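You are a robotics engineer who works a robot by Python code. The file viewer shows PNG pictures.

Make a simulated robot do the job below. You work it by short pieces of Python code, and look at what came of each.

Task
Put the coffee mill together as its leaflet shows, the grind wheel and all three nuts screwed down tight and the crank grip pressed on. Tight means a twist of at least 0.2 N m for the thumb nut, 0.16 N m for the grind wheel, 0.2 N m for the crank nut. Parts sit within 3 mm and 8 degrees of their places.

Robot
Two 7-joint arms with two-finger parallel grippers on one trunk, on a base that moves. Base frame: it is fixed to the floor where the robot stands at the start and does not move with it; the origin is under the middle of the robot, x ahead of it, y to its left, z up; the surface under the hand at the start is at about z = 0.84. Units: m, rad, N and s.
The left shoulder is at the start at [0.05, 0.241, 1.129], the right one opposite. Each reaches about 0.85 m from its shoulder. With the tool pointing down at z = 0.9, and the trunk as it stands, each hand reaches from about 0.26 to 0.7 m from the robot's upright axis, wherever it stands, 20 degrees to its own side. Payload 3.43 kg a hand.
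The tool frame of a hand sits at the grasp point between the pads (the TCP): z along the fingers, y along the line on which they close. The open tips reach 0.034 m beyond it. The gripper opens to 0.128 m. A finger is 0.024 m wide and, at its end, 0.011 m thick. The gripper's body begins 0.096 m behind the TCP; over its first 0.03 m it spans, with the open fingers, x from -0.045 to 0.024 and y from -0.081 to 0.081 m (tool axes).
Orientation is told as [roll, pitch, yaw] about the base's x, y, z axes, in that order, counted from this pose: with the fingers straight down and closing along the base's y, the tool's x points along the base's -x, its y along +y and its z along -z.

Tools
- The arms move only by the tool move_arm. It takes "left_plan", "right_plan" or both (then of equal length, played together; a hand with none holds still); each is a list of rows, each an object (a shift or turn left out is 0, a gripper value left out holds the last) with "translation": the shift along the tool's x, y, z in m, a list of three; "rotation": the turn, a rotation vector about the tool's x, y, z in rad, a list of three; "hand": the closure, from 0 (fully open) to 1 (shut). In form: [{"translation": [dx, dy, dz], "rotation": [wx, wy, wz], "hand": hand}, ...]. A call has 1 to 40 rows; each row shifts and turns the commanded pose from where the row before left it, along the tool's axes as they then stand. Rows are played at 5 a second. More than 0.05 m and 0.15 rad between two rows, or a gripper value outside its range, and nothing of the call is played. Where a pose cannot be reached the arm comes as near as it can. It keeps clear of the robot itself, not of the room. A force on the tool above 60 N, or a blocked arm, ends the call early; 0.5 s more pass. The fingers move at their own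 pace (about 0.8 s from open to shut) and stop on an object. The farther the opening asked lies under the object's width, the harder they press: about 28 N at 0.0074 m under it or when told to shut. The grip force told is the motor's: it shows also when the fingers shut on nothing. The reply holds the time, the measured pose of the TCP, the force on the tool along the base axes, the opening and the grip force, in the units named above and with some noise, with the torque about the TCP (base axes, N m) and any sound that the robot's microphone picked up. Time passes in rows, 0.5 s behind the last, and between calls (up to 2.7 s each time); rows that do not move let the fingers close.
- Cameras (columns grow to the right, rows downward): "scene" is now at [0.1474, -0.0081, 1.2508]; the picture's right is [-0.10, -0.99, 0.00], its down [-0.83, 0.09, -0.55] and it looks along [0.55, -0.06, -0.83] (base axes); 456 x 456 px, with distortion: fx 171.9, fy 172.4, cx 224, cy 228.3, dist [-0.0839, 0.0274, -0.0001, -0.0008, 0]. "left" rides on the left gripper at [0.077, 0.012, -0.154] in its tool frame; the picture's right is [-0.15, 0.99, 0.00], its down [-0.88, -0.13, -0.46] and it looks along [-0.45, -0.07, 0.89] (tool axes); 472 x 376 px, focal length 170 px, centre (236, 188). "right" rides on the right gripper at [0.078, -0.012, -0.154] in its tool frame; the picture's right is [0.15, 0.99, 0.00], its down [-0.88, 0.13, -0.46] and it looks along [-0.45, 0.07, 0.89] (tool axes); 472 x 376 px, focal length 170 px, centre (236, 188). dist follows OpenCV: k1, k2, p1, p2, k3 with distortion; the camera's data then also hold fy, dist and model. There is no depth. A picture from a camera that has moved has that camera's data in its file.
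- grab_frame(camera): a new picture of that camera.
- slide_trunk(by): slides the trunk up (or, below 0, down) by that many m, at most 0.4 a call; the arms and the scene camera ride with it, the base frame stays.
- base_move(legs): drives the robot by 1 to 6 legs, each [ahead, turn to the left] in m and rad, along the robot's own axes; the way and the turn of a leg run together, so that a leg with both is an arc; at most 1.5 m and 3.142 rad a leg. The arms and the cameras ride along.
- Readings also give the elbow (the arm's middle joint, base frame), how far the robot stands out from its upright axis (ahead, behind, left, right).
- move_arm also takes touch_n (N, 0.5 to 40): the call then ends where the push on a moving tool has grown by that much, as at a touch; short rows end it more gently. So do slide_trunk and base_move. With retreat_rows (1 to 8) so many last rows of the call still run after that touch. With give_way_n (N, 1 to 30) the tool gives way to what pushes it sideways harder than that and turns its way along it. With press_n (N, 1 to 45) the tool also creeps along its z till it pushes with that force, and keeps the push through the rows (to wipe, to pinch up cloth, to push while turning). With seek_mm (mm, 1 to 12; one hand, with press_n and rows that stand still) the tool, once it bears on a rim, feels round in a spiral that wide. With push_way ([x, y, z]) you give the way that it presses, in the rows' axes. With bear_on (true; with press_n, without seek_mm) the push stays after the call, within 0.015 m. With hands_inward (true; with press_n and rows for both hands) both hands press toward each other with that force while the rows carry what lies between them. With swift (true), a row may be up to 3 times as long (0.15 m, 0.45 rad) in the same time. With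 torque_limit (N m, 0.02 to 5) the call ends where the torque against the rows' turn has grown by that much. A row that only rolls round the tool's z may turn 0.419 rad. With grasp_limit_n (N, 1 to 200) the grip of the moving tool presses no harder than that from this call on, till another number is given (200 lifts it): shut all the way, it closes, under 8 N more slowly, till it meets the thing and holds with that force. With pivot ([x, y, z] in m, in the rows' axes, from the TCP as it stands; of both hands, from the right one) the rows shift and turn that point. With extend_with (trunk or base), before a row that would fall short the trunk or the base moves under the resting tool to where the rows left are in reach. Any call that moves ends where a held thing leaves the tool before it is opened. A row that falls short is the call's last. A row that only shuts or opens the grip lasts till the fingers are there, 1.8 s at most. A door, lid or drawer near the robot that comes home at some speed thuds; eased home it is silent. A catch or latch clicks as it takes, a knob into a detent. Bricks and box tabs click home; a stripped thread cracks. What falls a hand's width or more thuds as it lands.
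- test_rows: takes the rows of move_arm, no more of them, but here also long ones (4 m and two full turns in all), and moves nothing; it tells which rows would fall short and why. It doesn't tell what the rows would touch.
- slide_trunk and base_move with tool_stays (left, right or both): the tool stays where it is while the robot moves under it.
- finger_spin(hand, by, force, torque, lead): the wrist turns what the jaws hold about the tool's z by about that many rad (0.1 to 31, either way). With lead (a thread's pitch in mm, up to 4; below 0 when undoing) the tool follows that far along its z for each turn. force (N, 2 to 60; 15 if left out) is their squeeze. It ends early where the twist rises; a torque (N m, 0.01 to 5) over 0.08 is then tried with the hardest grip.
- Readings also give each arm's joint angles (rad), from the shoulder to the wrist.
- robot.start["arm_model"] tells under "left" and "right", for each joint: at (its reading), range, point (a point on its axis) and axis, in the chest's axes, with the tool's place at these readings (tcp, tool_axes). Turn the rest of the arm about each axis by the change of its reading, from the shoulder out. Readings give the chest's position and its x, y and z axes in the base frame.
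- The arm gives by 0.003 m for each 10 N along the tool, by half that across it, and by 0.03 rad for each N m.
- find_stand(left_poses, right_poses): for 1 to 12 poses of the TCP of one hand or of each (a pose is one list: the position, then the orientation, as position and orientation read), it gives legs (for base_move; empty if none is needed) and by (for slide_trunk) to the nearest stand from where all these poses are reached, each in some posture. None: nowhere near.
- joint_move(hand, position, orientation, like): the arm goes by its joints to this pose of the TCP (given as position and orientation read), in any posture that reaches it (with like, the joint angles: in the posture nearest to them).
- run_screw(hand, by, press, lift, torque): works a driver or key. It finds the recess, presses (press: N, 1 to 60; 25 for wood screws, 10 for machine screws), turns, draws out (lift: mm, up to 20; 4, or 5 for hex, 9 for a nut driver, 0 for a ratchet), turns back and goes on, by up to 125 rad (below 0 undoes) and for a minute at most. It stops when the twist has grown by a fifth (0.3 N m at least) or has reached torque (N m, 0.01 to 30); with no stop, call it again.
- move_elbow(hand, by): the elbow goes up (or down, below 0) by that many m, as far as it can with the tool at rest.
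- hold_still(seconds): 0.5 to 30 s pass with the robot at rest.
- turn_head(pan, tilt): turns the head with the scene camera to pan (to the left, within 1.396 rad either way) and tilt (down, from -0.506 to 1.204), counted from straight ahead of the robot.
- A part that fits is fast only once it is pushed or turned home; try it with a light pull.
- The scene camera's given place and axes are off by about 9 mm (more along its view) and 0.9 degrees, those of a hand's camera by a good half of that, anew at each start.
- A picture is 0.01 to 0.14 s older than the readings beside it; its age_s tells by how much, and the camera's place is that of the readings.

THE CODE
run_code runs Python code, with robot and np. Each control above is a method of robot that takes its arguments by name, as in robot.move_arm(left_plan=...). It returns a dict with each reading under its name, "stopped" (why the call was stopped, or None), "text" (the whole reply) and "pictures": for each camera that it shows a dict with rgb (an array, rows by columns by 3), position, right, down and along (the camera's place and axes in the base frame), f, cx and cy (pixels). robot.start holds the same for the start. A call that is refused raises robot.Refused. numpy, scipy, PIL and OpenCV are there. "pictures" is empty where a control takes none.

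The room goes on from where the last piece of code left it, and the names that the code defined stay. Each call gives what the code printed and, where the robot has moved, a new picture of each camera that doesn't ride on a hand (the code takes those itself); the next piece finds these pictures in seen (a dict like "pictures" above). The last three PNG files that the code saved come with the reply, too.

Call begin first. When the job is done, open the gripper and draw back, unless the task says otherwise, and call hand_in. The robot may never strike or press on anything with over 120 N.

Request:
begin()

```text
The code runs in /workdir/runs/start0.
clock: 0.0
left_position: [0.4245, 0.1176, 1.1586]
left_orientation: [0.0, -0.002, -0.001]
left_contact_force: [0.0, 0.5, 0.2]
left_torque: [-0.03, -0.02, -0.03]
left_width: 0.1281
left_finger_force: 0.1
left_joint angles: [2.051, 0.459, -1.37, 1.492, -1.138, 1.991, -1.969]
left_elbow: [0.3043, 0.3623, 1.2659]
right_position: [0.3146, -0.1991, 1.1421]
right_orientation: [0.001, 0.001, 0.0]
right_contact_force: [0.8, 0.4, -0.2]
right_torque: [-0.02, 0.0, -0.01]
right_width: 0.1278
right_finger_force: 0.1
right_joint angles: [2.058, 0.827, -1.248, 1.99, -0.937, 2.011, -1.777]
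right_elbow: [0.2461, -0.4565, 1.2378]
trunk travel left (down, up): [-0.3, 0.101]
robot x, y, heading: [-0.0003, -0.0011, 0.005]
stands out: [0.469, 0.28, 0.428, 0.523]
chest position: [0.0009, -0.0001, 1.1292]
chest axes: [[1.0, 0.0, 0.0], [0.0, 1.0, 0.0], [0.0, 0.0, 1.0]]
head pan, tilt: [-0.103, 0.983]
at 0 s; pictures: scene
```

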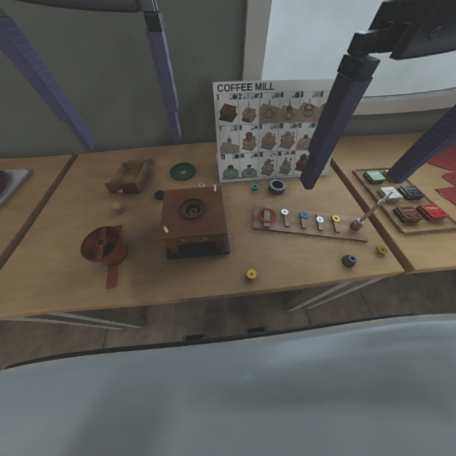

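```python
from PIL import Image
import cv2
print(robot.start.keys())
print(robot.start['text'])
def save(p,name,s=2,crop=None):
    a=p['rgb'] if isinstance(p,dict) else p
    if crop is not None:
        a=a[crop[1]:crop[3],crop[0]:crop[2]]
    im=Image.fromarray(np.asarray(a).astype(np.uint8))
    im=im.resize((int(im.width*s),int(im.height*s)),Image.BICUBIC)
    im.save(name)
for c in ['scene','left','right']:
    r=robot.grab_frame(camera=c)
    p=r['pictures'][c]
    print({k:v for k,v in p.items() if k!='rgb'})
    save(p,c+'.png',2.5)
print(robot.start['arm_model'])
```

```text
dict_keys(['stopped', 'text', 'clock', 'left_position', 'left_orientation', 'left_contact_force', 'left_torque', 'left_width', 'left_finger_force', 'left_joint angles', 'left_elbow', 'right_position', 'right_orientation', 'right_contact_force', 'right_torque', 'right_width', 'right_finger_force', 'right_joint angles', 'right_elbow', 'trunk travel left (down, up)', 'robot x, y, heading', 'stands out', 'chest position', 'chest axes', 'head pan, tilt', 'pictures', 'arm_model'])
clock: 0.0
left_position: [0.4245, 0.1176, 1.1586]
left_orientation: [0.0, -0.002, -0.001]
left_contact_force: [0.0, 0.5, 0.2]
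left_torque: [-0.03, -0.02, -0.03]
left_width: 0.1281
left_finger_force: 0.1
left_joint angles: [2.051, 0.459, -1.37, 1.492, -1.138, 1.991, -1.969]
left_elbow: [0.3043, 0.3623, 1.2659]
right_position: [0.3146, -0.1991, 1.1421]
right_orientation: [0.001, 0.001, 0.0]
right_contact_force: [0.8, 0.4, -0.2]
right_torque: [-0.02, 0.0, -0.01]
right_width: 0.1278
right_finger_force: 0.1
right_joint angles: [2.058, 0.827, -1.248, 1.99, -0.937, 2.011, -1.777]
right_elbow: [0.2461, -0.4565, 1.2378]
trunk travel left (down, up): [-0.3, 0.101]
robot x, y, heading: [-0.0003, -0.0011, 0.005]
stands out: [0.469, 0.28, 0.428, 0.523]
chest position: [0.0009, -0.0001, 1.1292]
chest axes: [[1.0, 0.0, 0.0], [0.0, 1.0, 0.0], [0.0, 0.0, 1.0]]
head pan, tilt: [-0.103, 0.983]
{'position': array([ 0.1474, -0.0081,  1.2508]), 'right': array([-0.1035, -0.9946,  0.    ]), 'down': array([-0.8275,  0.0861, -0.5548]), 'along': array([ 0.5518, -0.0574, -0.832 ]), 'f': 171.9, 'cx': 224.0, 'cy': 228.3, 'fy': 172.4, 'dist': array([-0.0839,  0.0274, -0.0001, -0.0008,  0.    ]), 'model': 'radial', 'age_s': 0.026}
{'position': array([0.3463, 0.1303, 1.313 ]), 'right': array([ 0.1462,  0.9893, -0.0013]), 'down': array([ 0.8803, -0.1295,  0.4564]), 'along': array([ 0.4513, -0.068 , -0.8898]), 'f': 169.7, 'cx': 236.0, 'cy': 188.0, 'age_s': 0.027}
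{'position': array([ 0.2367, -0.2097,  1.2951]), 'right': array([-0.1459,  0.9893,  0.0014]), 'down': array([0.8807, 0.1293, 0.4557]), 'along': array([ 0.4506,  0.0678, -0.8902]), 'f': 169.7, 'cx': 236.0, 'cy': 188.0, 'age_s': 0.026}
{'left': {'at': [2.05076, 0.4592, -1.37008, 1.49295, -1.13813, 1.9909, -1.96925], 'range': [[-1.15192, 2.96706], [-0.40143, 2.56563], [-2.56563, 2.56563], [0.03491, 2.51327], [-2.86234, 2.86234], [-2.00713, 2.00713], [-3.00197, 3.00197]], 'point': [[0.05, 0.1767, 0.0], [0.05, 0.2411, 0.0], [0.1239, 0.2824, 0.0385], [0.3023, 0.361, 0.1359], [0.3517, 0.2904, 0.1828], [0.424, 0.1188, 0.2661], [0.424, 0.1188, 0.2111]], 'axis': [[0.0, -1.0, 0.0], [-0.4618, 0.0, 0.887], [-0.7951, -0.4433, -0.414], [0.5309, -0.1787, -0.8284], [-0.3541, 0.8413, -0.4084], [0.9215, 0.3883, 0.0008], [-0.001, 0.0003, 1.0]], 'slides': [False, False, False, False, False, False, False], 'tcp': [0.4242, 0.1187, 0.0301], 'tool_axes': [[-1.0, -0.0002, -0.001], [-0.0002, 1.0, -0.0003], [0.001, -0.0003, -1.0]]}, 'right': {'at': [2.05792, 0.82694, -1.24808, 1.98933, -0.93672, 2.00992, -1.77622], 'range': [[-1.15192, 2.96706], [-0.40143, 2.56563], [-2.56563, 2.56563], [0.03491, 2.51327], [-2.86234, 2.86234], [-2.00713, 2.00713], [-3.00197, 3.00197]], 'point': [[0.05, -0.1768, 0.0], [0.05, -0.2412, 0.0], [0.1056, -0.3096, 0.0295], [0.2448, -0.4564, 0.1104], [0.2773, -0.3796, 0.162], [0.315, -0.1989, 0.2488], [0.315, -0.1989, 0.1938]], 'axis': [[0.0, -1.0, 0.0], [0.4681, 0.0, -0.8837], [0.5983, -0.7359, 0.3169], [-0.6501, -0.2147, 0.7289], [0.1848, 0.8858, 0.4257], [-0.9789, 0.2043, -0.0001], [0.0002, 0.0005, -1.0]], 'slides': [False, False, False, False, False, False, False], 'tcp': [0.3151, -0.1988, 0.0128], 'tool_axes': [[-1.0, 0.0003, -0.0002], [0.0003, 1.0, 0.0005], [0.0002, 0.0005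, -1.0]]}}
at 0 s; pictures: scene.png, left.png, right.png
```

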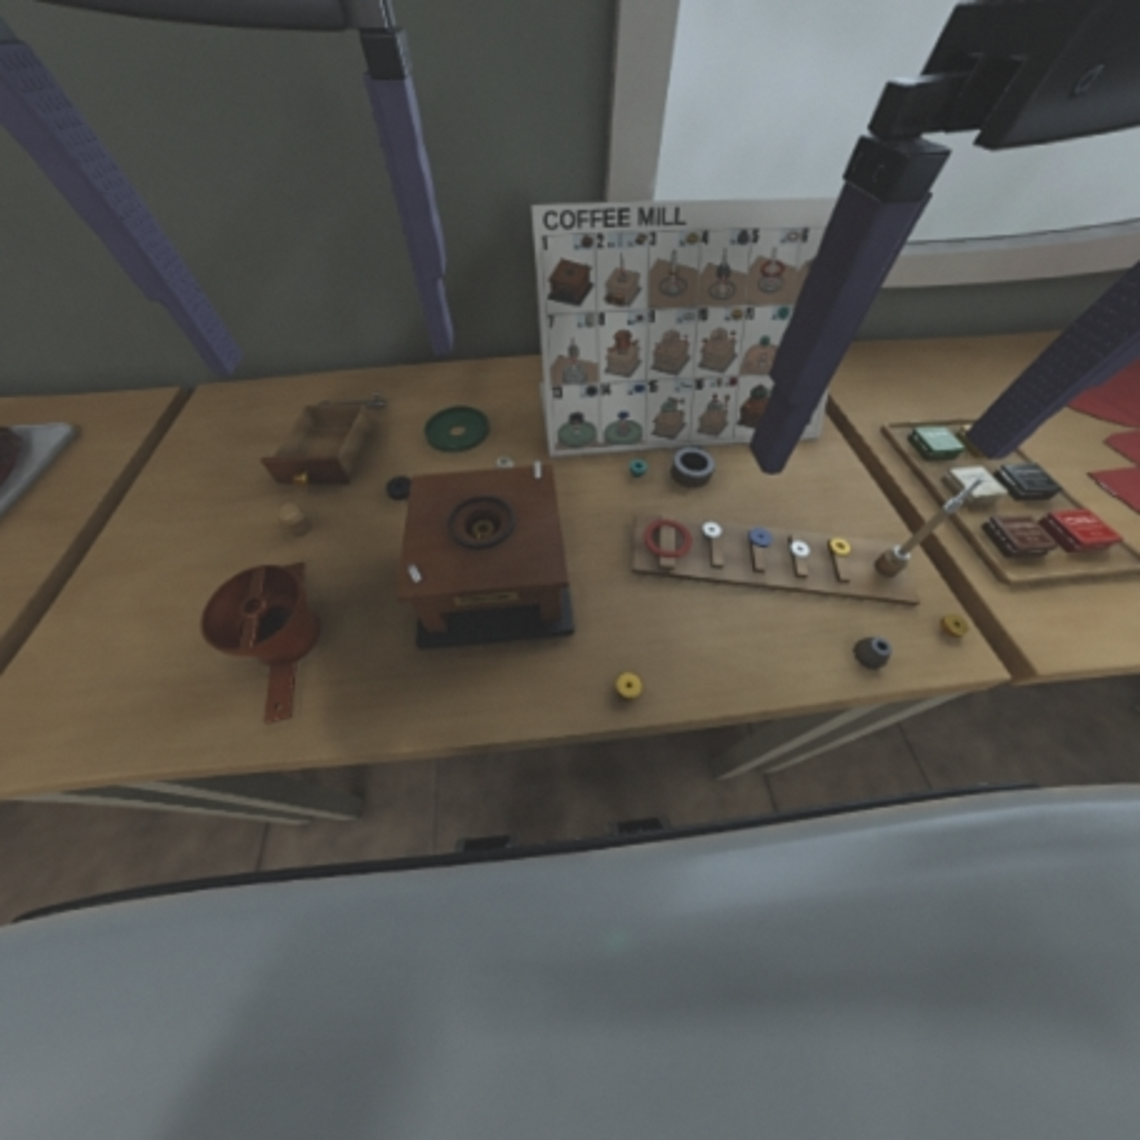

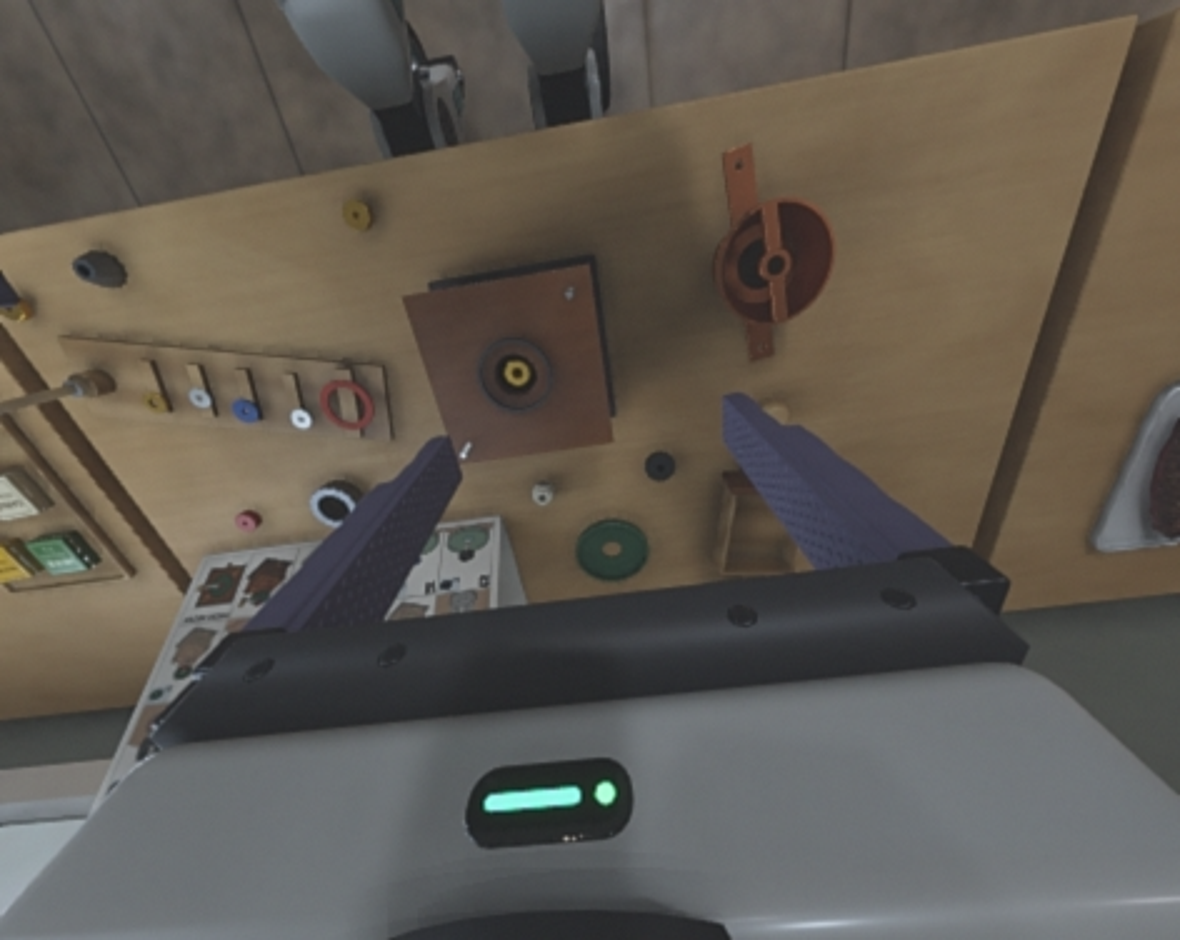

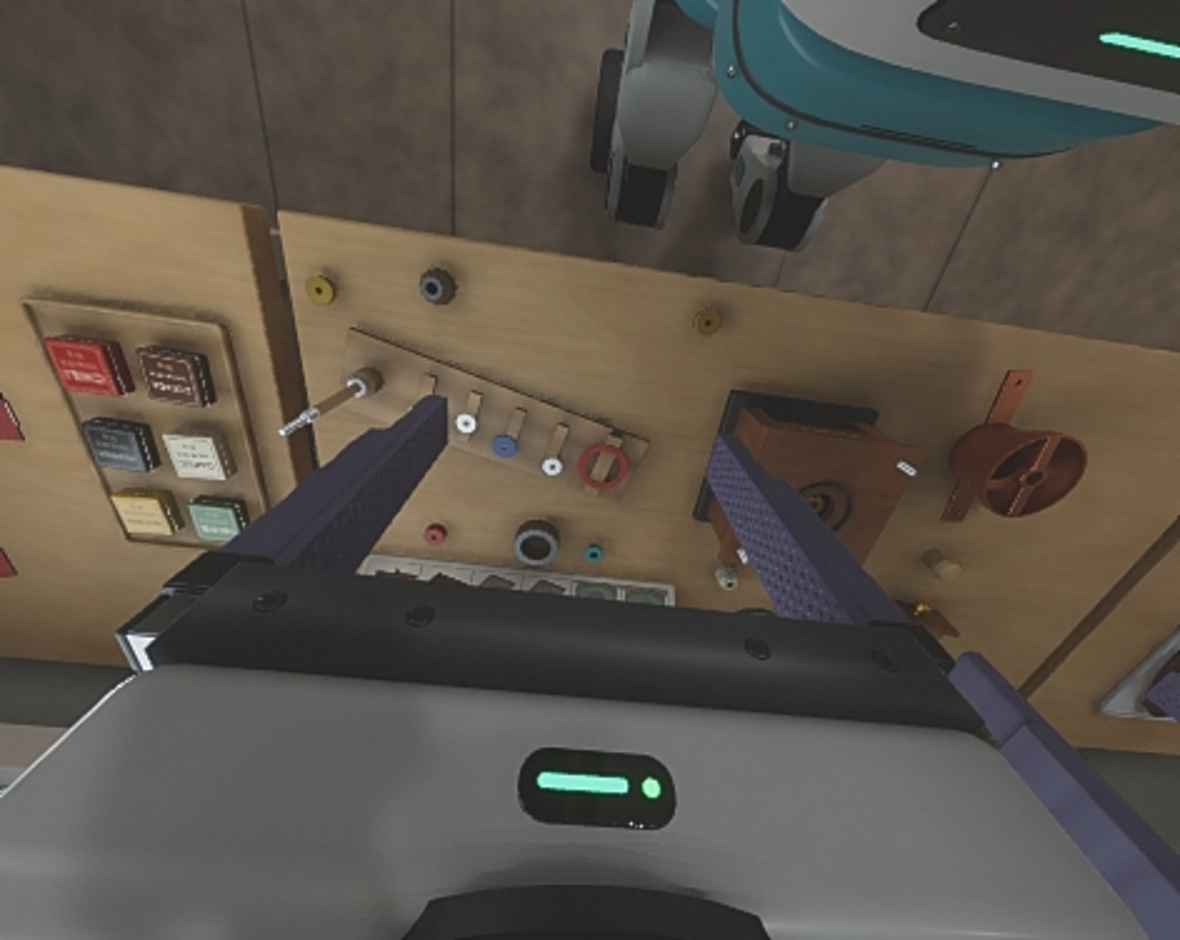

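```python
from scipy.spatial.transform import Rotation as Rot
R0=np.array([[-1,0,0],[0,1,0],[0,0,-1.]])
def rpy2R(o): return Rot.from_euler('xyz',o).as_matrix()@R0
def R2rpy(R): return Rot.from_matrix(R@R0.T).as_euler('xyz')
S={'r':robot.start}
def upd(r):
    if 'left_position' in r: S['r']=r
    return r
def pose(h):
    r=S['r']; return np.array(r[h+'_position'],float), rpy2R(r[h+'_orientation'])
def ray(p,u,v):
    if 'dist' in p:
        K=np.array([[p['f'],0,p['cx']],[0,p.get('fy',p['f']),p['cy']],[0,0,1.]])
        x,y=cv2.undistortPoints(np.array([[[u,v]]],float),K,np.array(p['dist'],float))[0,0]
    else:
        x=(u-p['cx'])/p['f']; y=(v-p['cy'])/p['f']
    d=np.array(p['along'])+x*np.array(p['right'])+y*np.array(p['down'])
    return np.array(p['position'],float),d/np.linalg.norm(d)
def onz(p,u,v,z):
    o,d=ray(p,u,v); return o+d*(z-o[2])/d[2]
def proj(p,X):
    d=np.array(X,float)-np.array(p['position'])
    x,y,z=d@np.array(p['right']),d@np.array(p['down']),d@np.array(p['along'])
    x/=z;y/=z
    if 'dist' in p:
        k1,k2,p1,p2,k3=p['dist']; r2=x*x+y*y; k=1+k1*r2+k2*r2*r2+k3*r2**3
        x,y=x*k+2*p1*x*y+p2*(r2+2*x*x), y*k+p1*(r2+2*y*y)+2*p2*x*y
    return np.array([p['cx']+p['f']*x,p['cy']+p.get('fy',p['f'])*y])
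def tri(obs):
    A=np.zeros((3,3));b=np.zeros(3);L=[]
    for p,u,v in obs:
        o,d=ray(p,u,v);M=np.eye(3)-np.outer(d,d);A+=M;b+=M@o;L.append((o,M))
    X=np.linalg.solve(A,b)
    return X,[round(float(np.linalg.norm(M@(X-o)))*1000,1) for o,M in L]
def grab(c):
    r=robot.grab_frame(camera=c); upd(r); return r['pictures'][c]
P0={c:grab(c) for c in ['scene','left','right']}
r=robot.grab_frame(camera='left'); print(r.keys()); print(r['text'])
np.set_printoptions(precision=4,suppress=True)
s=P0['scene']
for n,(u,v) in dict(lbl=(553,455),lbr=(820,437),nutY=(628,686),cone=(873,652),nut2=(953,626),ring=(693,467),teal=(638,467),green=(457,428),black=(399,488),knob=(291,517),hop=(275,630),red=(668,538),shaft=(890,565),tblfr=(1010,678),tblback=(400,366)).items():
    print(n,onz(s,u/2.5,v/2.5,0.845))
print(tri([(s,482/2.5,521/2.5),(P0['left'],516/2.5,373/2.5)]))
print(tri([(s,628/2.5,683/2.5),(P0['left'],356/2.5,214/2.5),(P0['right'],707/2.5,321/2.5)]))
print(tri([(s,457/2.5,430/2.5),(P0['left'],612/2.5,549/2.5)]))
print(tri([(s,712/2.5,529/2.5),(P0['left'],301/2.5,419/2.5),(P0['right'],552/2.5,466/2.5)]))
print(tri([(s,978/2.5,481/2.5),(P0['right'],281/2.5,433/2.5)]))
print(ray(s,532/2.5,205/2.5))
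```

```text
dict_keys(['stopped', 'text', 'taken', 'pictures'])
taken
lbl [ 0.6097 -0.0464  0.845 ]
lbr [ 0.6151 -0.4488  0.845 ]
nutY [ 0.2764 -0.0879  0.845 ]
cone [ 0.281 -0.352  0.845]
nut2 [ 0.2989 -0.4602  0.845 ]
ring [ 0.5674 -0.2355  0.845 ]
teal [ 0.5743 -0.1596  0.845 ]
green [0.6844 0.0894 0.845 ]
black [0.569 0.162 0.845]
knob [0.5341 0.2976 0.845 ]
hop [0.3724 0.2756 0.845 ]
red [ 0.4501 -0.1703  0.845 ]
shaft [ 0.3838 -0.4305  0.845 ]
tblfr [ 0.2366 -0.4842  0.845 ]
tblback [0.8676 0.1952 0.845 ]
(array([0.4376, 0.0436, 0.9146]), [2.4, 2.4])
(array([ 0.2802, -0.0855,  0.8462]), [3.0, 1.9, 2.0])
(array([0.7521, 0.1031, 0.7893]), [0.8, 0.8])
(array([ 0.4628, -0.2247,  0.8483]), [6.4, 4.6, 4.2])
(array([ 0.3974, -0.4398,  0.9743]), [4.8, 4.8])
(array([ 0.1474, -0.0081,  1.2508]), array([ 0.9667, -0.0497, -0.251 ]))
at 0 s; pictures: none, as the robot has not moved
```

```python
def rows_between(p0,Ra,p1,Rb,step=0.03,rstep=0.12,hand=None,n=None):
    rv=Rot.from_matrix(Ra.T@Rb).as_rotvec()
    if n is None: n=max(1,int(np.ceil(np.linalg.norm(p1-p0)/step)),int(np.ceil(np.linalg.norm(rv)/rstep)))
    rows=[];Rk=Ra.copy()
    for k in range(n):
        row={'translation':[float(x) for x in Rk.T@((p1-p0)/n)],'rotation':[float(x) for x in rv/n]}
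        if hand is not None: row['hand']=float(hand)
        rows.append(row);Rk=Rk@Rot.from_rotvec(rv/n).as_matrix()
    return rows
def brief(r,h):
    print(h,'t',r.get('clock'),'p',r[h+'_position'],'o',r[h+'_orientation'],'F',r[h+'_contact_force'],'T',r[h+'_torque'],'w',r[h+'_width'],'g',r[h+'_finger_force'],'stop',r['stopped'])
    known=('clock','left_','right_','trunk travel','robot x','stands out','chest ','head pan')
    for l in r['text'].split('\n'):
        if not l.startswith(known) and l.strip(): print('   >',l)
def mv(h,rows,quiet=False,**kw):
    r=upd(robot.move_arm(**{h+'_plan':rows},**kw))
    if not quiet or r['stopped']: brief(r,h)
    return r
def goto(h,p=None,R=None,step=0.03,rstep=0.12,hand=None,quiet=False,test=False,**kw):
    p0,Ra=pose(h)
    p=p0 if p is None else np.array(p,float); R=Ra if R is None else R
    rows=rows_between(p0,Ra,p,R,step,rstep,hand)
    if test:
        r=robot.test_rows(**{h+'_plan':rows}); print(r['text']); return r
    for i in range(0,len(rows),40):
        r=mv(h,rows[i:i+40],quiet=quiet,**kw)
        if r['stopped']: break
    return r
def Rypr(yaw=0,pitch=0,roll=0): return rpy2R([roll,pitch,yaw])
goto('right',[0.52,-0.25,1.12],Rypr(0,-0.785),test=True)
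goto('right',[0.52,-0.25,1.12],Rypr(0,-0.785))
a=grab('right'); print(a.keys())
Image.fromarray(a['rgb'][::-1,::-1]).resize((1416,1128),Image.BICUBIC).save('a.png')
print(S['r']['text'])
```

```text
every row is in reach
right t 2.2 p [0.5203, -0.2501, 1.1201] o [-0.008, -0.789, 0.005] F [-0.5, 0.4, 0.2] T [0.0, -0.01, -0.02] w 0.1278 g 0.1 stop None
   > right joints allow a turn about the tool's z of: [5.061, -0.873]
dict_keys(['position', 'right', 'down', 'along', 'f', 'cx', 'cy', 'age_s', 'rgb'])
clock: 2.2
left_position: [0.4244, 0.1177, 1.1587]
left_orientation: [0.0, -0.002, -0.001]
left_contact_force: [-0.4, -0.7, 0.1]
left_torque: [-0.03, 0.01, 0.02]
left_width: 0.1281
left_finger_force: 0.2
left_joint angles: [2.049, 0.461, -1.37, 1.496, -1.14, 1.99, -1.969]
left_elbow: [0.3043, 0.3623, 1.2659]
right_position: [0.5203, -0.2501, 1.1201]
right_orientation: [-0.008, -0.789, 0.005]
right_contact_force: [-0.5, 0.4, 0.2]
right_torque: [0.0, -0.01, -0.02]
right_width: 0.1278
right_finger_force: 0.1
right_joint angles: [2.023, 1.045, -1.541, 2.089, -1.85, 1.429, -2.084]
right_elbow: [0.2035, -0.4954, 1.2067]
right joints allow a turn about the tool's z of: [5.061, -0.873]
trunk travel left (down, up): [-0.3, 0.101]
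robot x, y, heading: [-0.0003, -0.0011, 0.005]
stands out: [0.553, 0.28, 0.428, 0.56]
chest position: [0.0009, -0.0003, 1.1303]
chest axes: [[1.0, 0.0, 0.0001], [0.0, 1.0, 0.0], [-0.0001, 0.0, 1.0]]
head pan, tilt: [-0.103, 0.983]
at 2 s; pictures: scene, a.png
```

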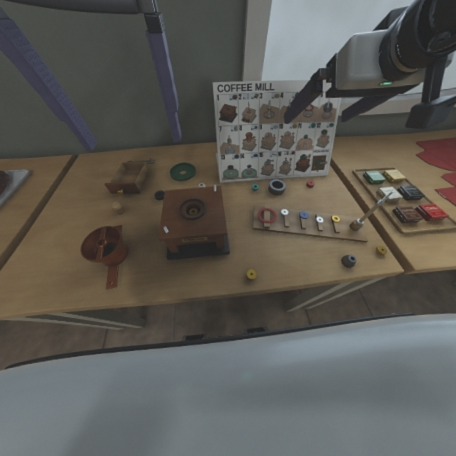

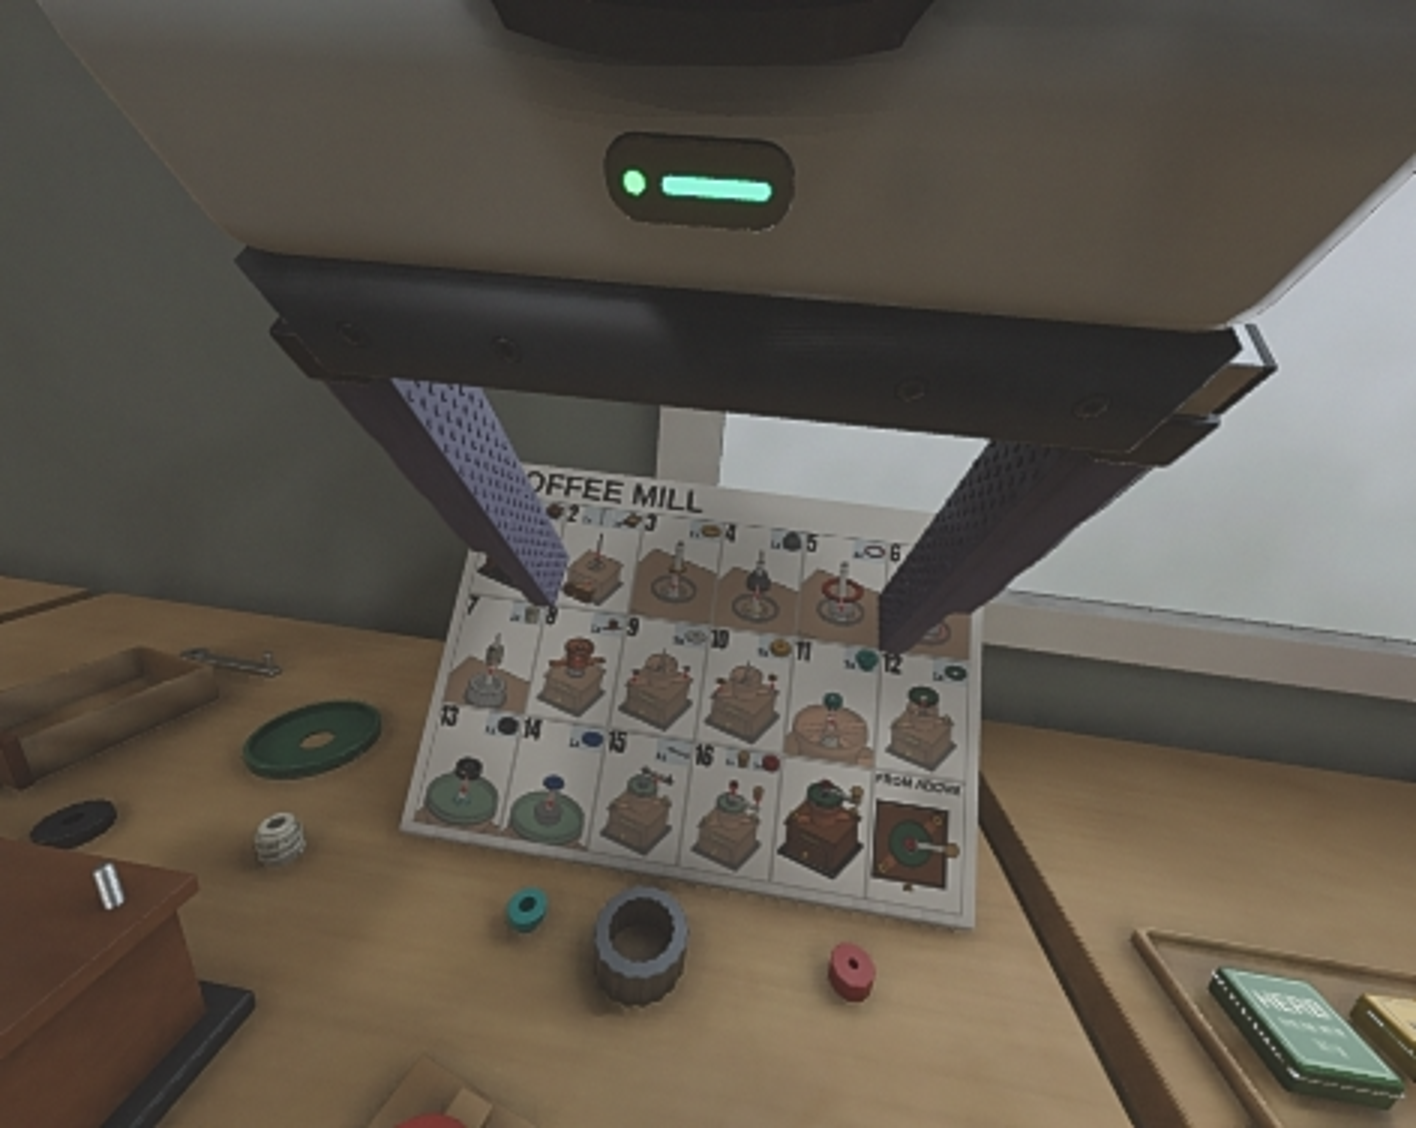

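```python
def fl(u,v,s=3): return (471-(u+0.5)/s+0.5, 375-(v+0.5)/s+0.5)
s=seen['scene']
save(s,'s.png',6,(200,65,360,200))
print(onz(a,*fl(401,829),0.84),onz(a,*fl(972,927),0.84))
print(tri([(a,*fl(401,829)),(s,221,182.5)]))
print(tri([(a,*fl(972,927)),(s,328,175)]))
print(tri([(a,*fl(700,511)),(P0['scene'],686/2.5,224/2.5)]))
print(tri([(a,*fl(580,652)),(P0['scene'],623/2.5,335/2.5)]))
print(tri([(a,*fl(792,540)),(P0['scene'],742/2.5,237/2.5)]))
print(a['position'])
```

```text
[ 0.6369 -0.0366  0.84  ] [ 0.6399 -0.4573  0.84  ]
(array([ 0.6243, -0.0443,  0.8419]), [8.7, 8.7])
(array([ 0.6401, -0.4646,  0.8306]), [7.0, 7.0])
(array([ 0.747 , -0.2239,  1.0801]), [6.8, 6.8])
(array([ 0.6999, -0.1482,  0.969 ]), [5.1, 5.1])
(array([ 0.7447, -0.2982,  1.0668]), [7.1, 7.1])
[ 0.3567 -0.2614  1.1721]
at 2 s; pictures: s.png
```

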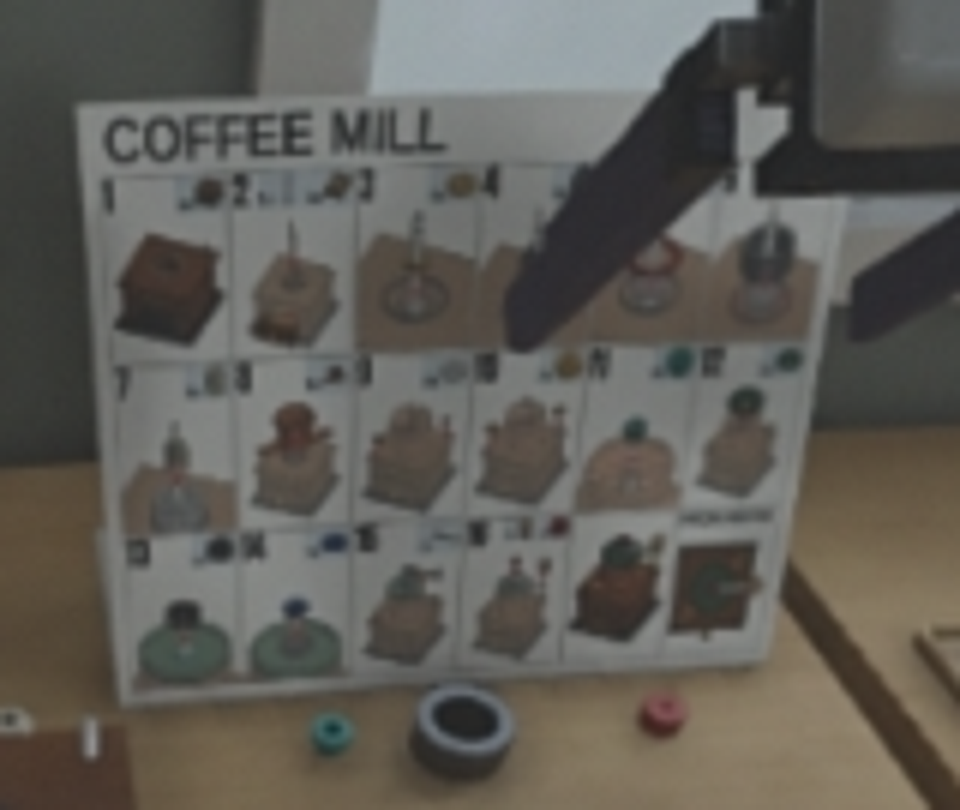

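```python
LO=np.array([0.636,-0.037,0.84]); ang=np.radians(25)
LU=np.array([0.007,-1,0.]); LV=np.array([np.sin(ang),0,np.cos(ang)]); LN=np.array([np.cos(ang),0,-np.sin(ang)])
CAM={'right':np.array([0.078,-0.012,-0.154]),'left':np.array([0.077,0.012,-0.154])}
def projN(p,X):
    d=X-np.array(p['position'])
    z=d@np.array(p['along']); x=d@np.array(p['right'])/z; y=d@np.array(p['down'])/z
    if 'dist' in p:
        k1,k2,p1,p2,k3=p['dist']; r2=x*x+y*y; k=1+k1*r2+k2*r2*r2+k3*r2**3
        x,y=x*k+2*p1*x*y+p2*(r2+2*x*x), y*k+p1*(r2+2*y*y)+2*p2*x*y
    return p['cx']+p['f']*x,p['cy']+p.get('fy',p['f'])*y
def rect(p,O,U,V,u0,u1,v0,v1,res):
    us=np.arange(u0,u1,res);vs=np.arange(v1,v0,-res)
    X=O+us[None,:,None]*U+vs[:,None,None]*V
    mx,my=projN(p,X)
    return cv2.remap(np.asarray(p['rgb']),mx.astype(np.float32),my.astype(np.float32),cv2.INTER_CUBIC)
def grabavg(c,n=4):
    ps=[grab(c) for _ in range(n)]
    p=dict(ps[-1]); p['rgb']=np.mean([q['rgb'].astype(np.float32) for q in ps],0).round().astype(np.uint8); return p
def leafpose(u,v,d,pitch):
    R=Rypr(0,pitch); c=LO+u*LU+v*LV-d*LN
    p=c-R@CAM['right']; tip=p+R@np.array([0.012,0,0.034])
    print('cam',c,'tcp',p,'tip clearance',-(tip-LO)@LN)
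    return p,R
p,R=leafpose(0.21,0.12,0.21,np.radians(-85))
goto('right',p,R,test=True)
goto('right',p,R)
a=grabavg('right'); LP=[a]
Image.fromarray(a['rgb'][::-1,::-1]).resize((1416,1128),Image.BICUBIC).save('a.png')
Image.fromarray(rect(a,LO,LU,LV,-0.01,0.43,-0.01,0.31,0.0003)).save('b.png')
```

```text
cam [ 0.4979 -0.247   1.0375] tcp [ 0.6581 -0.235   1.1018] tip clearance 0.054578844304799666
right hand would fall short: row 6 (row 6: joint 5 at its end (1 is at the shoulder); short by 0.019 m and 0.105 rad; another posture of the arm reaches the last pose; with extend_with the robot looks for a place from which the rows are in reach)
right t 3.9 p [0.6396, -0.2384, 1.103] o [0.046, -1.384, -0.05] F [0.0, 0.8, 0.0] T [-0.01, -0.01, 0.03] w 0.1278 g 0.0 stop None
   > right hand out of reach, approached as far as the arm can: row 6 (row 6: joint 5 at its end (1 is at the shoulder); short by 0.02 m and 0.105 rad)
   > right joints allow a turn about the tool's z of: [4.887, -1.571]
at 4 s; pictures: scene, a.png, b.png
```

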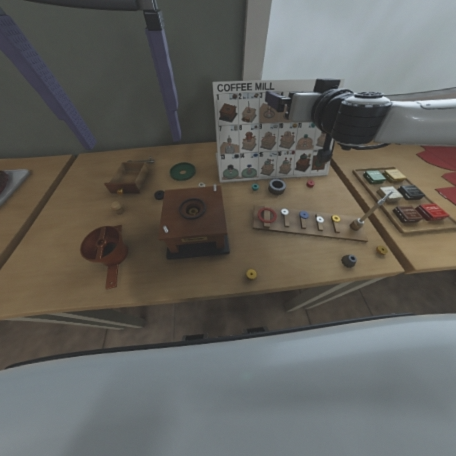

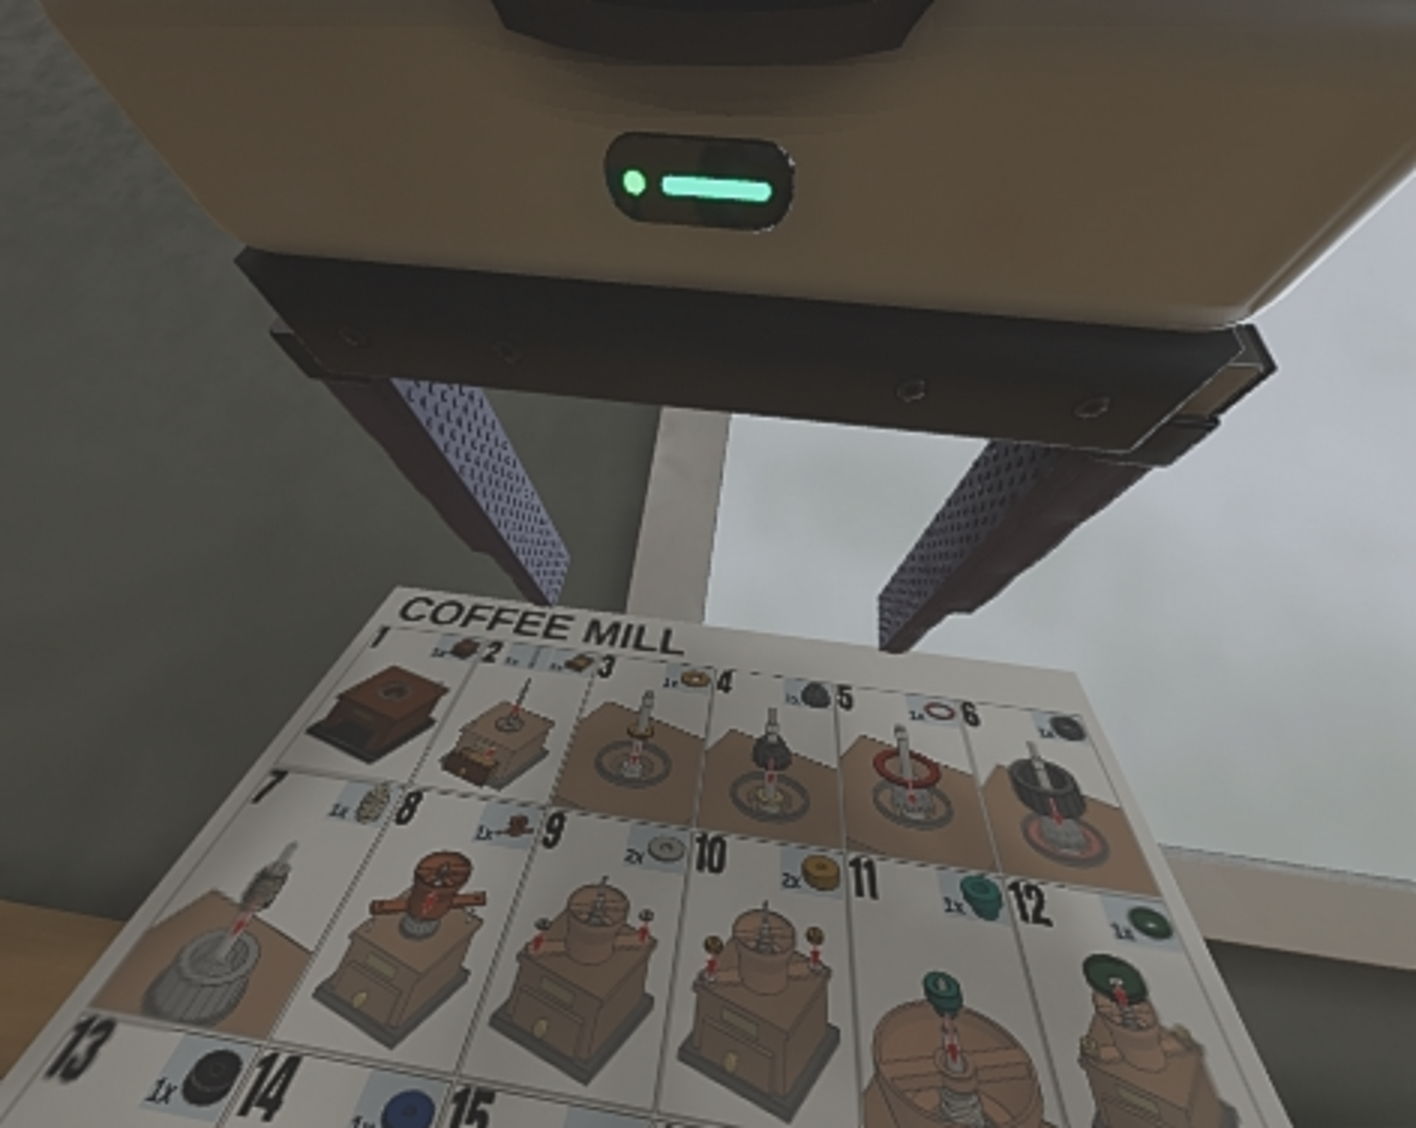

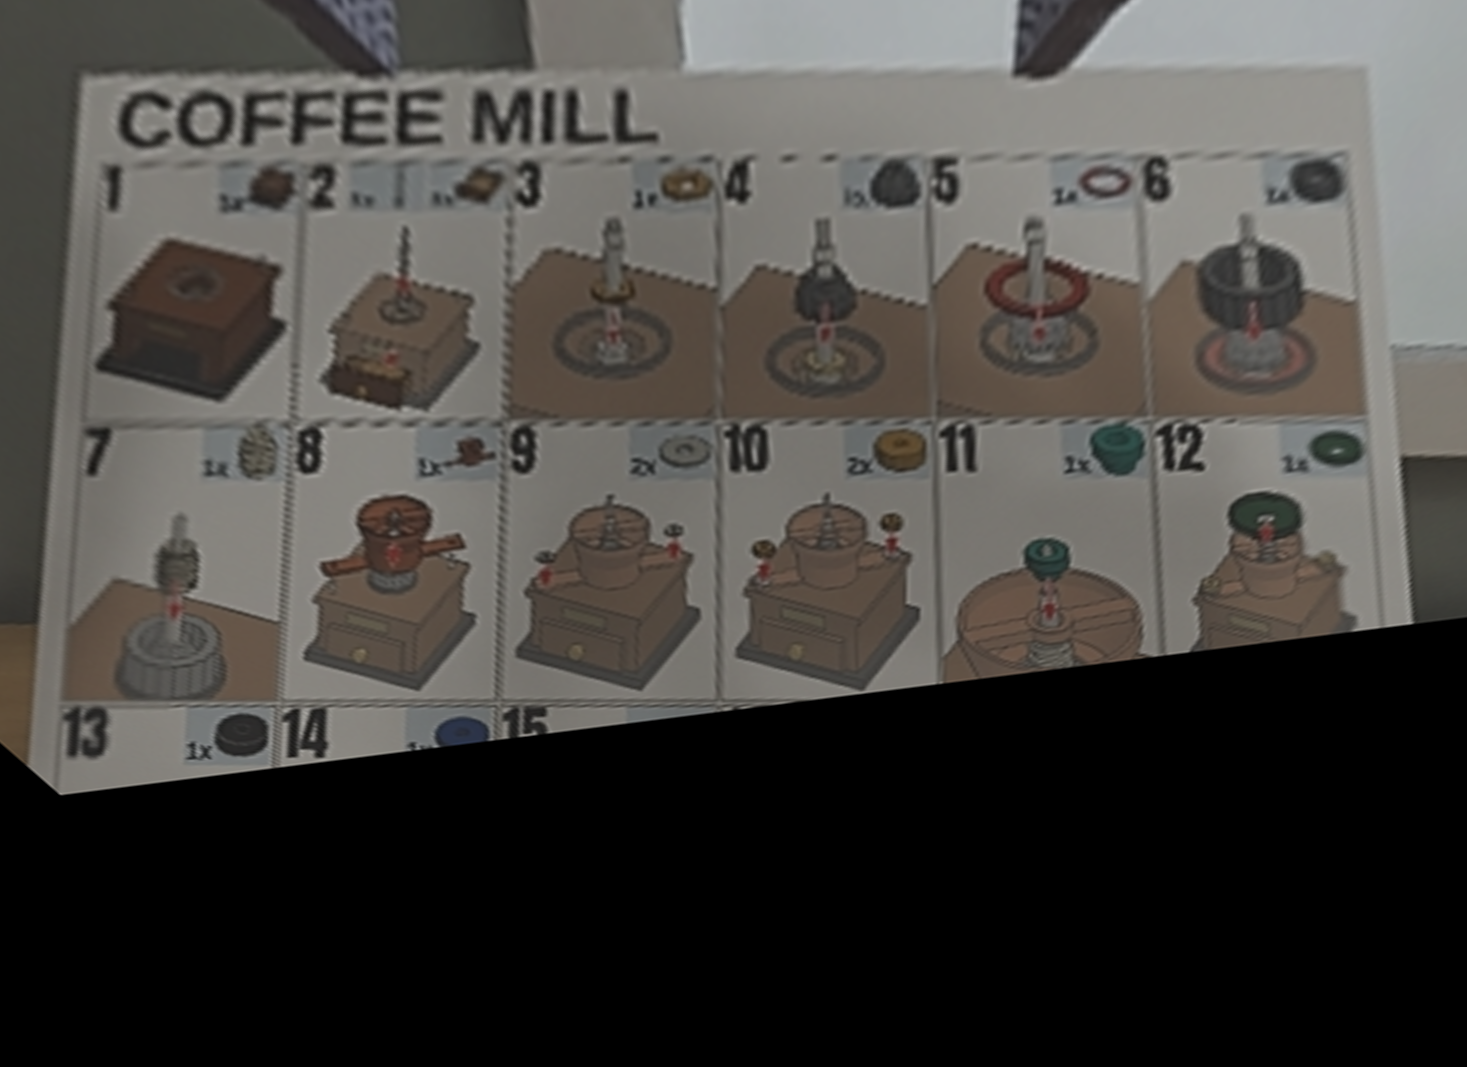

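```python
ang=np.radians(29.5)
LV=np.array([np.sin(ang),0,np.cos(ang)]); LN=np.array([np.cos(ang),0,-np.sin(ang)])
p,R=leafpose(0.21,0.02,0.20,np.radians(-70))
r=goto('right',p,R,test=True)
if 'every row' in r['text']:
    goto('right',p,R)
    a=grabavg('right'); LP.append(a)
    Image.fromarray(a['rgb'][::-1,::-1]).resize((1416,1128),Image.BICUBIC).save('a.png')
    Image.fromarray(rect(a,LO,LU,LV,-0.01,0.43,-0.01,0.31,0.0003)).save('b.png')
```

```text
cam [ 0.4732 -0.247   0.9559] tcp [ 0.6446 -0.235   0.9765] tip clearance 0.024192026024773532
right hand would fall short: row 2, 4 (row 2: joint 5 at its end (1 is at the shoulder); short by 0.018 m and 0.017 rad; another posture of the arm reaches the last pose; with extend_with the robot looks for a place from which the rows are in reach)
at 4 s; pictures: scene
```

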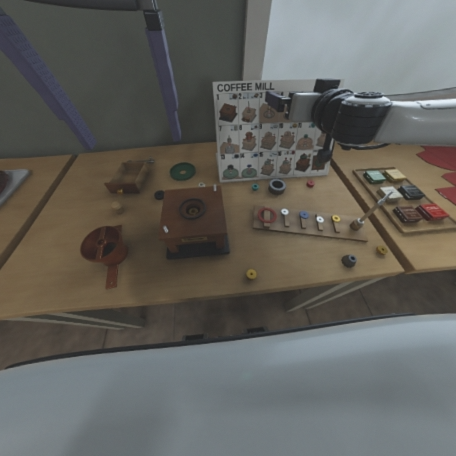

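```python
print(S['r']['right_joint angles'],S['r']['right_elbow'])
for pit in (-66,-62,-58):
    p,R=leafpose(0.21,0.04,0.215,np.radians(pit))
    r=goto('right',p,R,test=True)
    if 'every row' in r['text']:
        goto('right',p,R)
        a=grabavg('right'); LP.append(a)
        Image.fromarray(a['rgb'][::-1,::-1]).resize((1416,1128),Image.BICUBIC).save('a.png')
        Image.fromarray(rect(a,LO,LU,LV,-0.01,0.43,-0.01,0.31,0.0003)).save('b.png')
        break
```

```text
[1.881, 0.955, -1.883, 2.021, -2.864, 1.019, -1.527] [0.2355, -0.4818, 1.1801]
cam [ 0.47   -0.247   0.9807] tcp [ 0.6425 -0.235   0.9893] tip clearance 0.032911911500273526
every row is in reach
right t 5.2 p [0.6409, -0.2349, 0.9892] o [0.0, -1.146, 0.004] F [0.1, 0.2, -0.7] T [-0.02, -0.01, 0.03] w 0.1278 g 0.0 stop None
   > right joints allow a turn about the tool's z of: [5.236, -1.92]
at 5 s; pictures: scene, a.png, b.png
```

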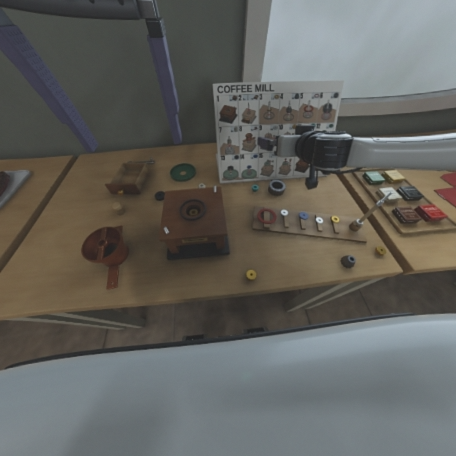

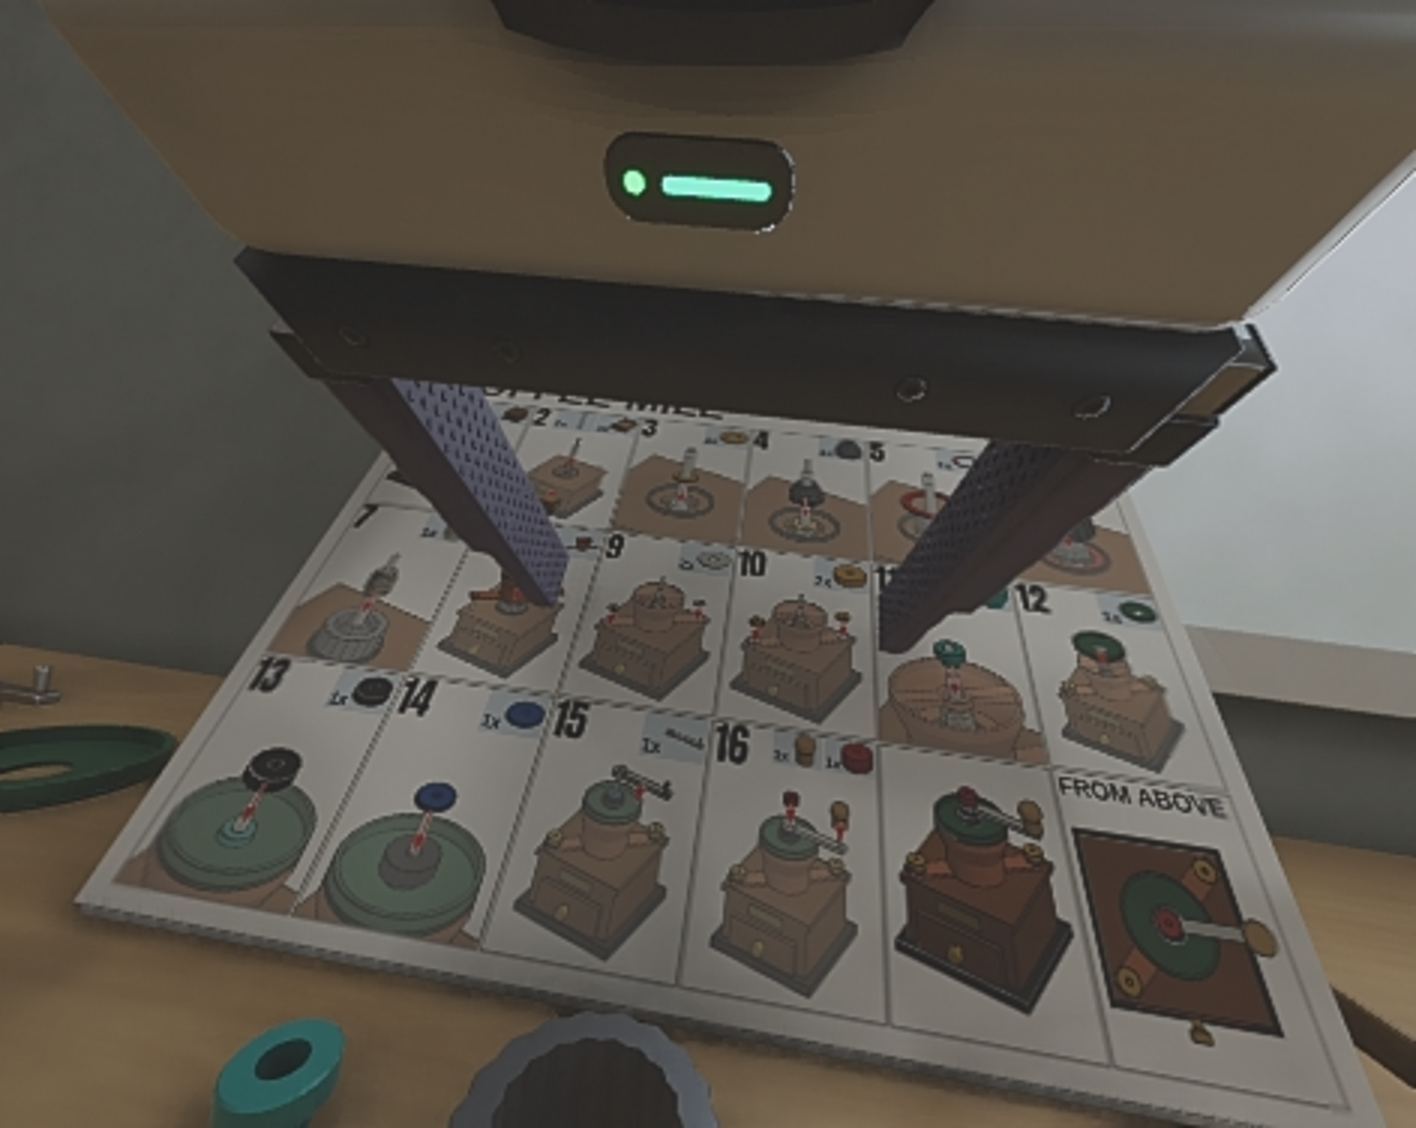

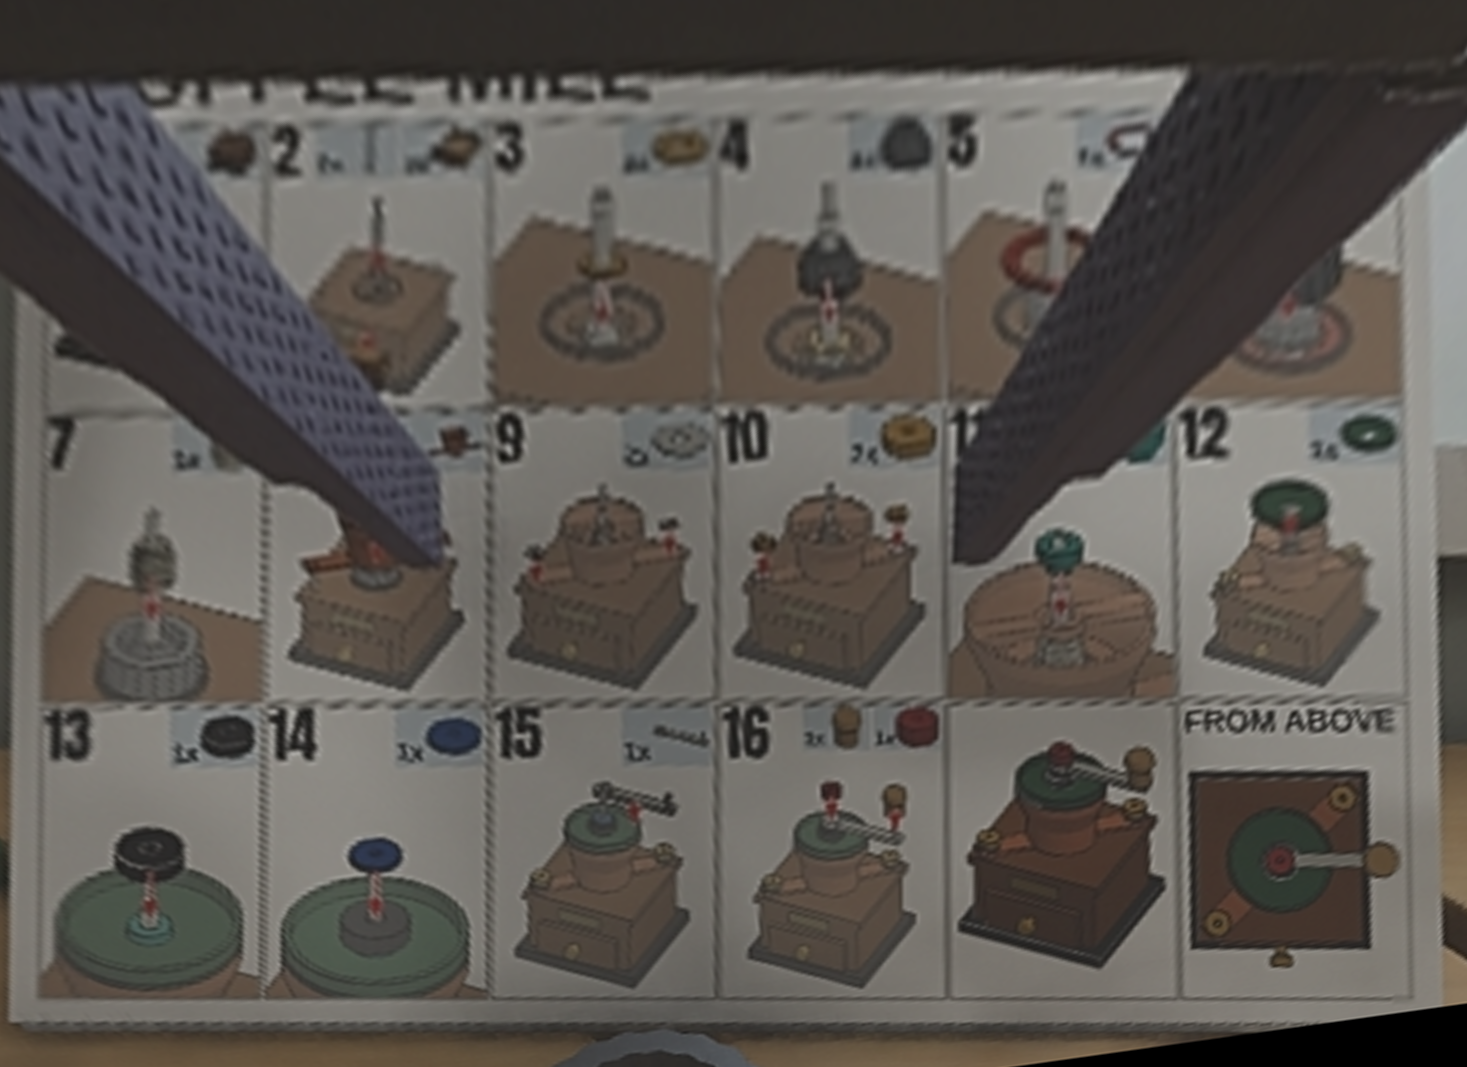

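```python
p,R=leafpose(0.21,0.06,0.24,np.radians(-66)); goto('right',p,R,quiet=True)
ims=[]
for u in (0.13,0.31):
  for pit in (-76,-72,-68):
    p,R=leafpose(u,0.185,0.195,np.radians(pit))
    r=goto('right',p,R,test=True)
    if 'every row' in r['text']:
        goto('right',p,R)
        a=grabavg('right'); LP.append(a)
        im=rect(a,LO,LU,LV,u-0.125,u+0.125,0.16,0.29,0.00017)
        Image.fromarray(np.clip(im*1.5,0,255).astype(np.uint8)).save('b%d.png'%(u*100))
        break
```

```text
cam [ 0.4581 -0.247   1.0104] tcp [ 0.6305 -0.235   1.019 ] tip clearance 0.05791191150027367
cam [ 0.5583 -0.167   1.097 ] tcp [ 0.7266 -0.155   1.1355] tip clearance 0.030683183934638467
every row is in reach
right t 7.7 p [0.7291, -0.1545, 1.1364] o [0.0, -1.325, -0.005] F [0.1, 0.2, -0.9] T [0.0, 0.01, -0.01] w 0.1278 g 0.0 stop None
   > right joints allow a turn about the tool's z of: [5.061, -1.92]
cam [ 0.5595 -0.347   1.097 ] tcp [ 0.7278 -0.335   1.1355] tip clearance 0.029586535757754148
every row is in reach
right t 9.6 p [0.7273, -0.3339, 1.137] o [-0.001, -1.326, 0.0] F [0.3, 0.3, 0.4] T [0.04, -0.01, 0.01] w 0.1278 g 0.0 stop None
   > right joints allow a turn about the tool's z of: [6.109, -1.745]
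at 10 s; pictures: scene, b13.png, b31.png
```

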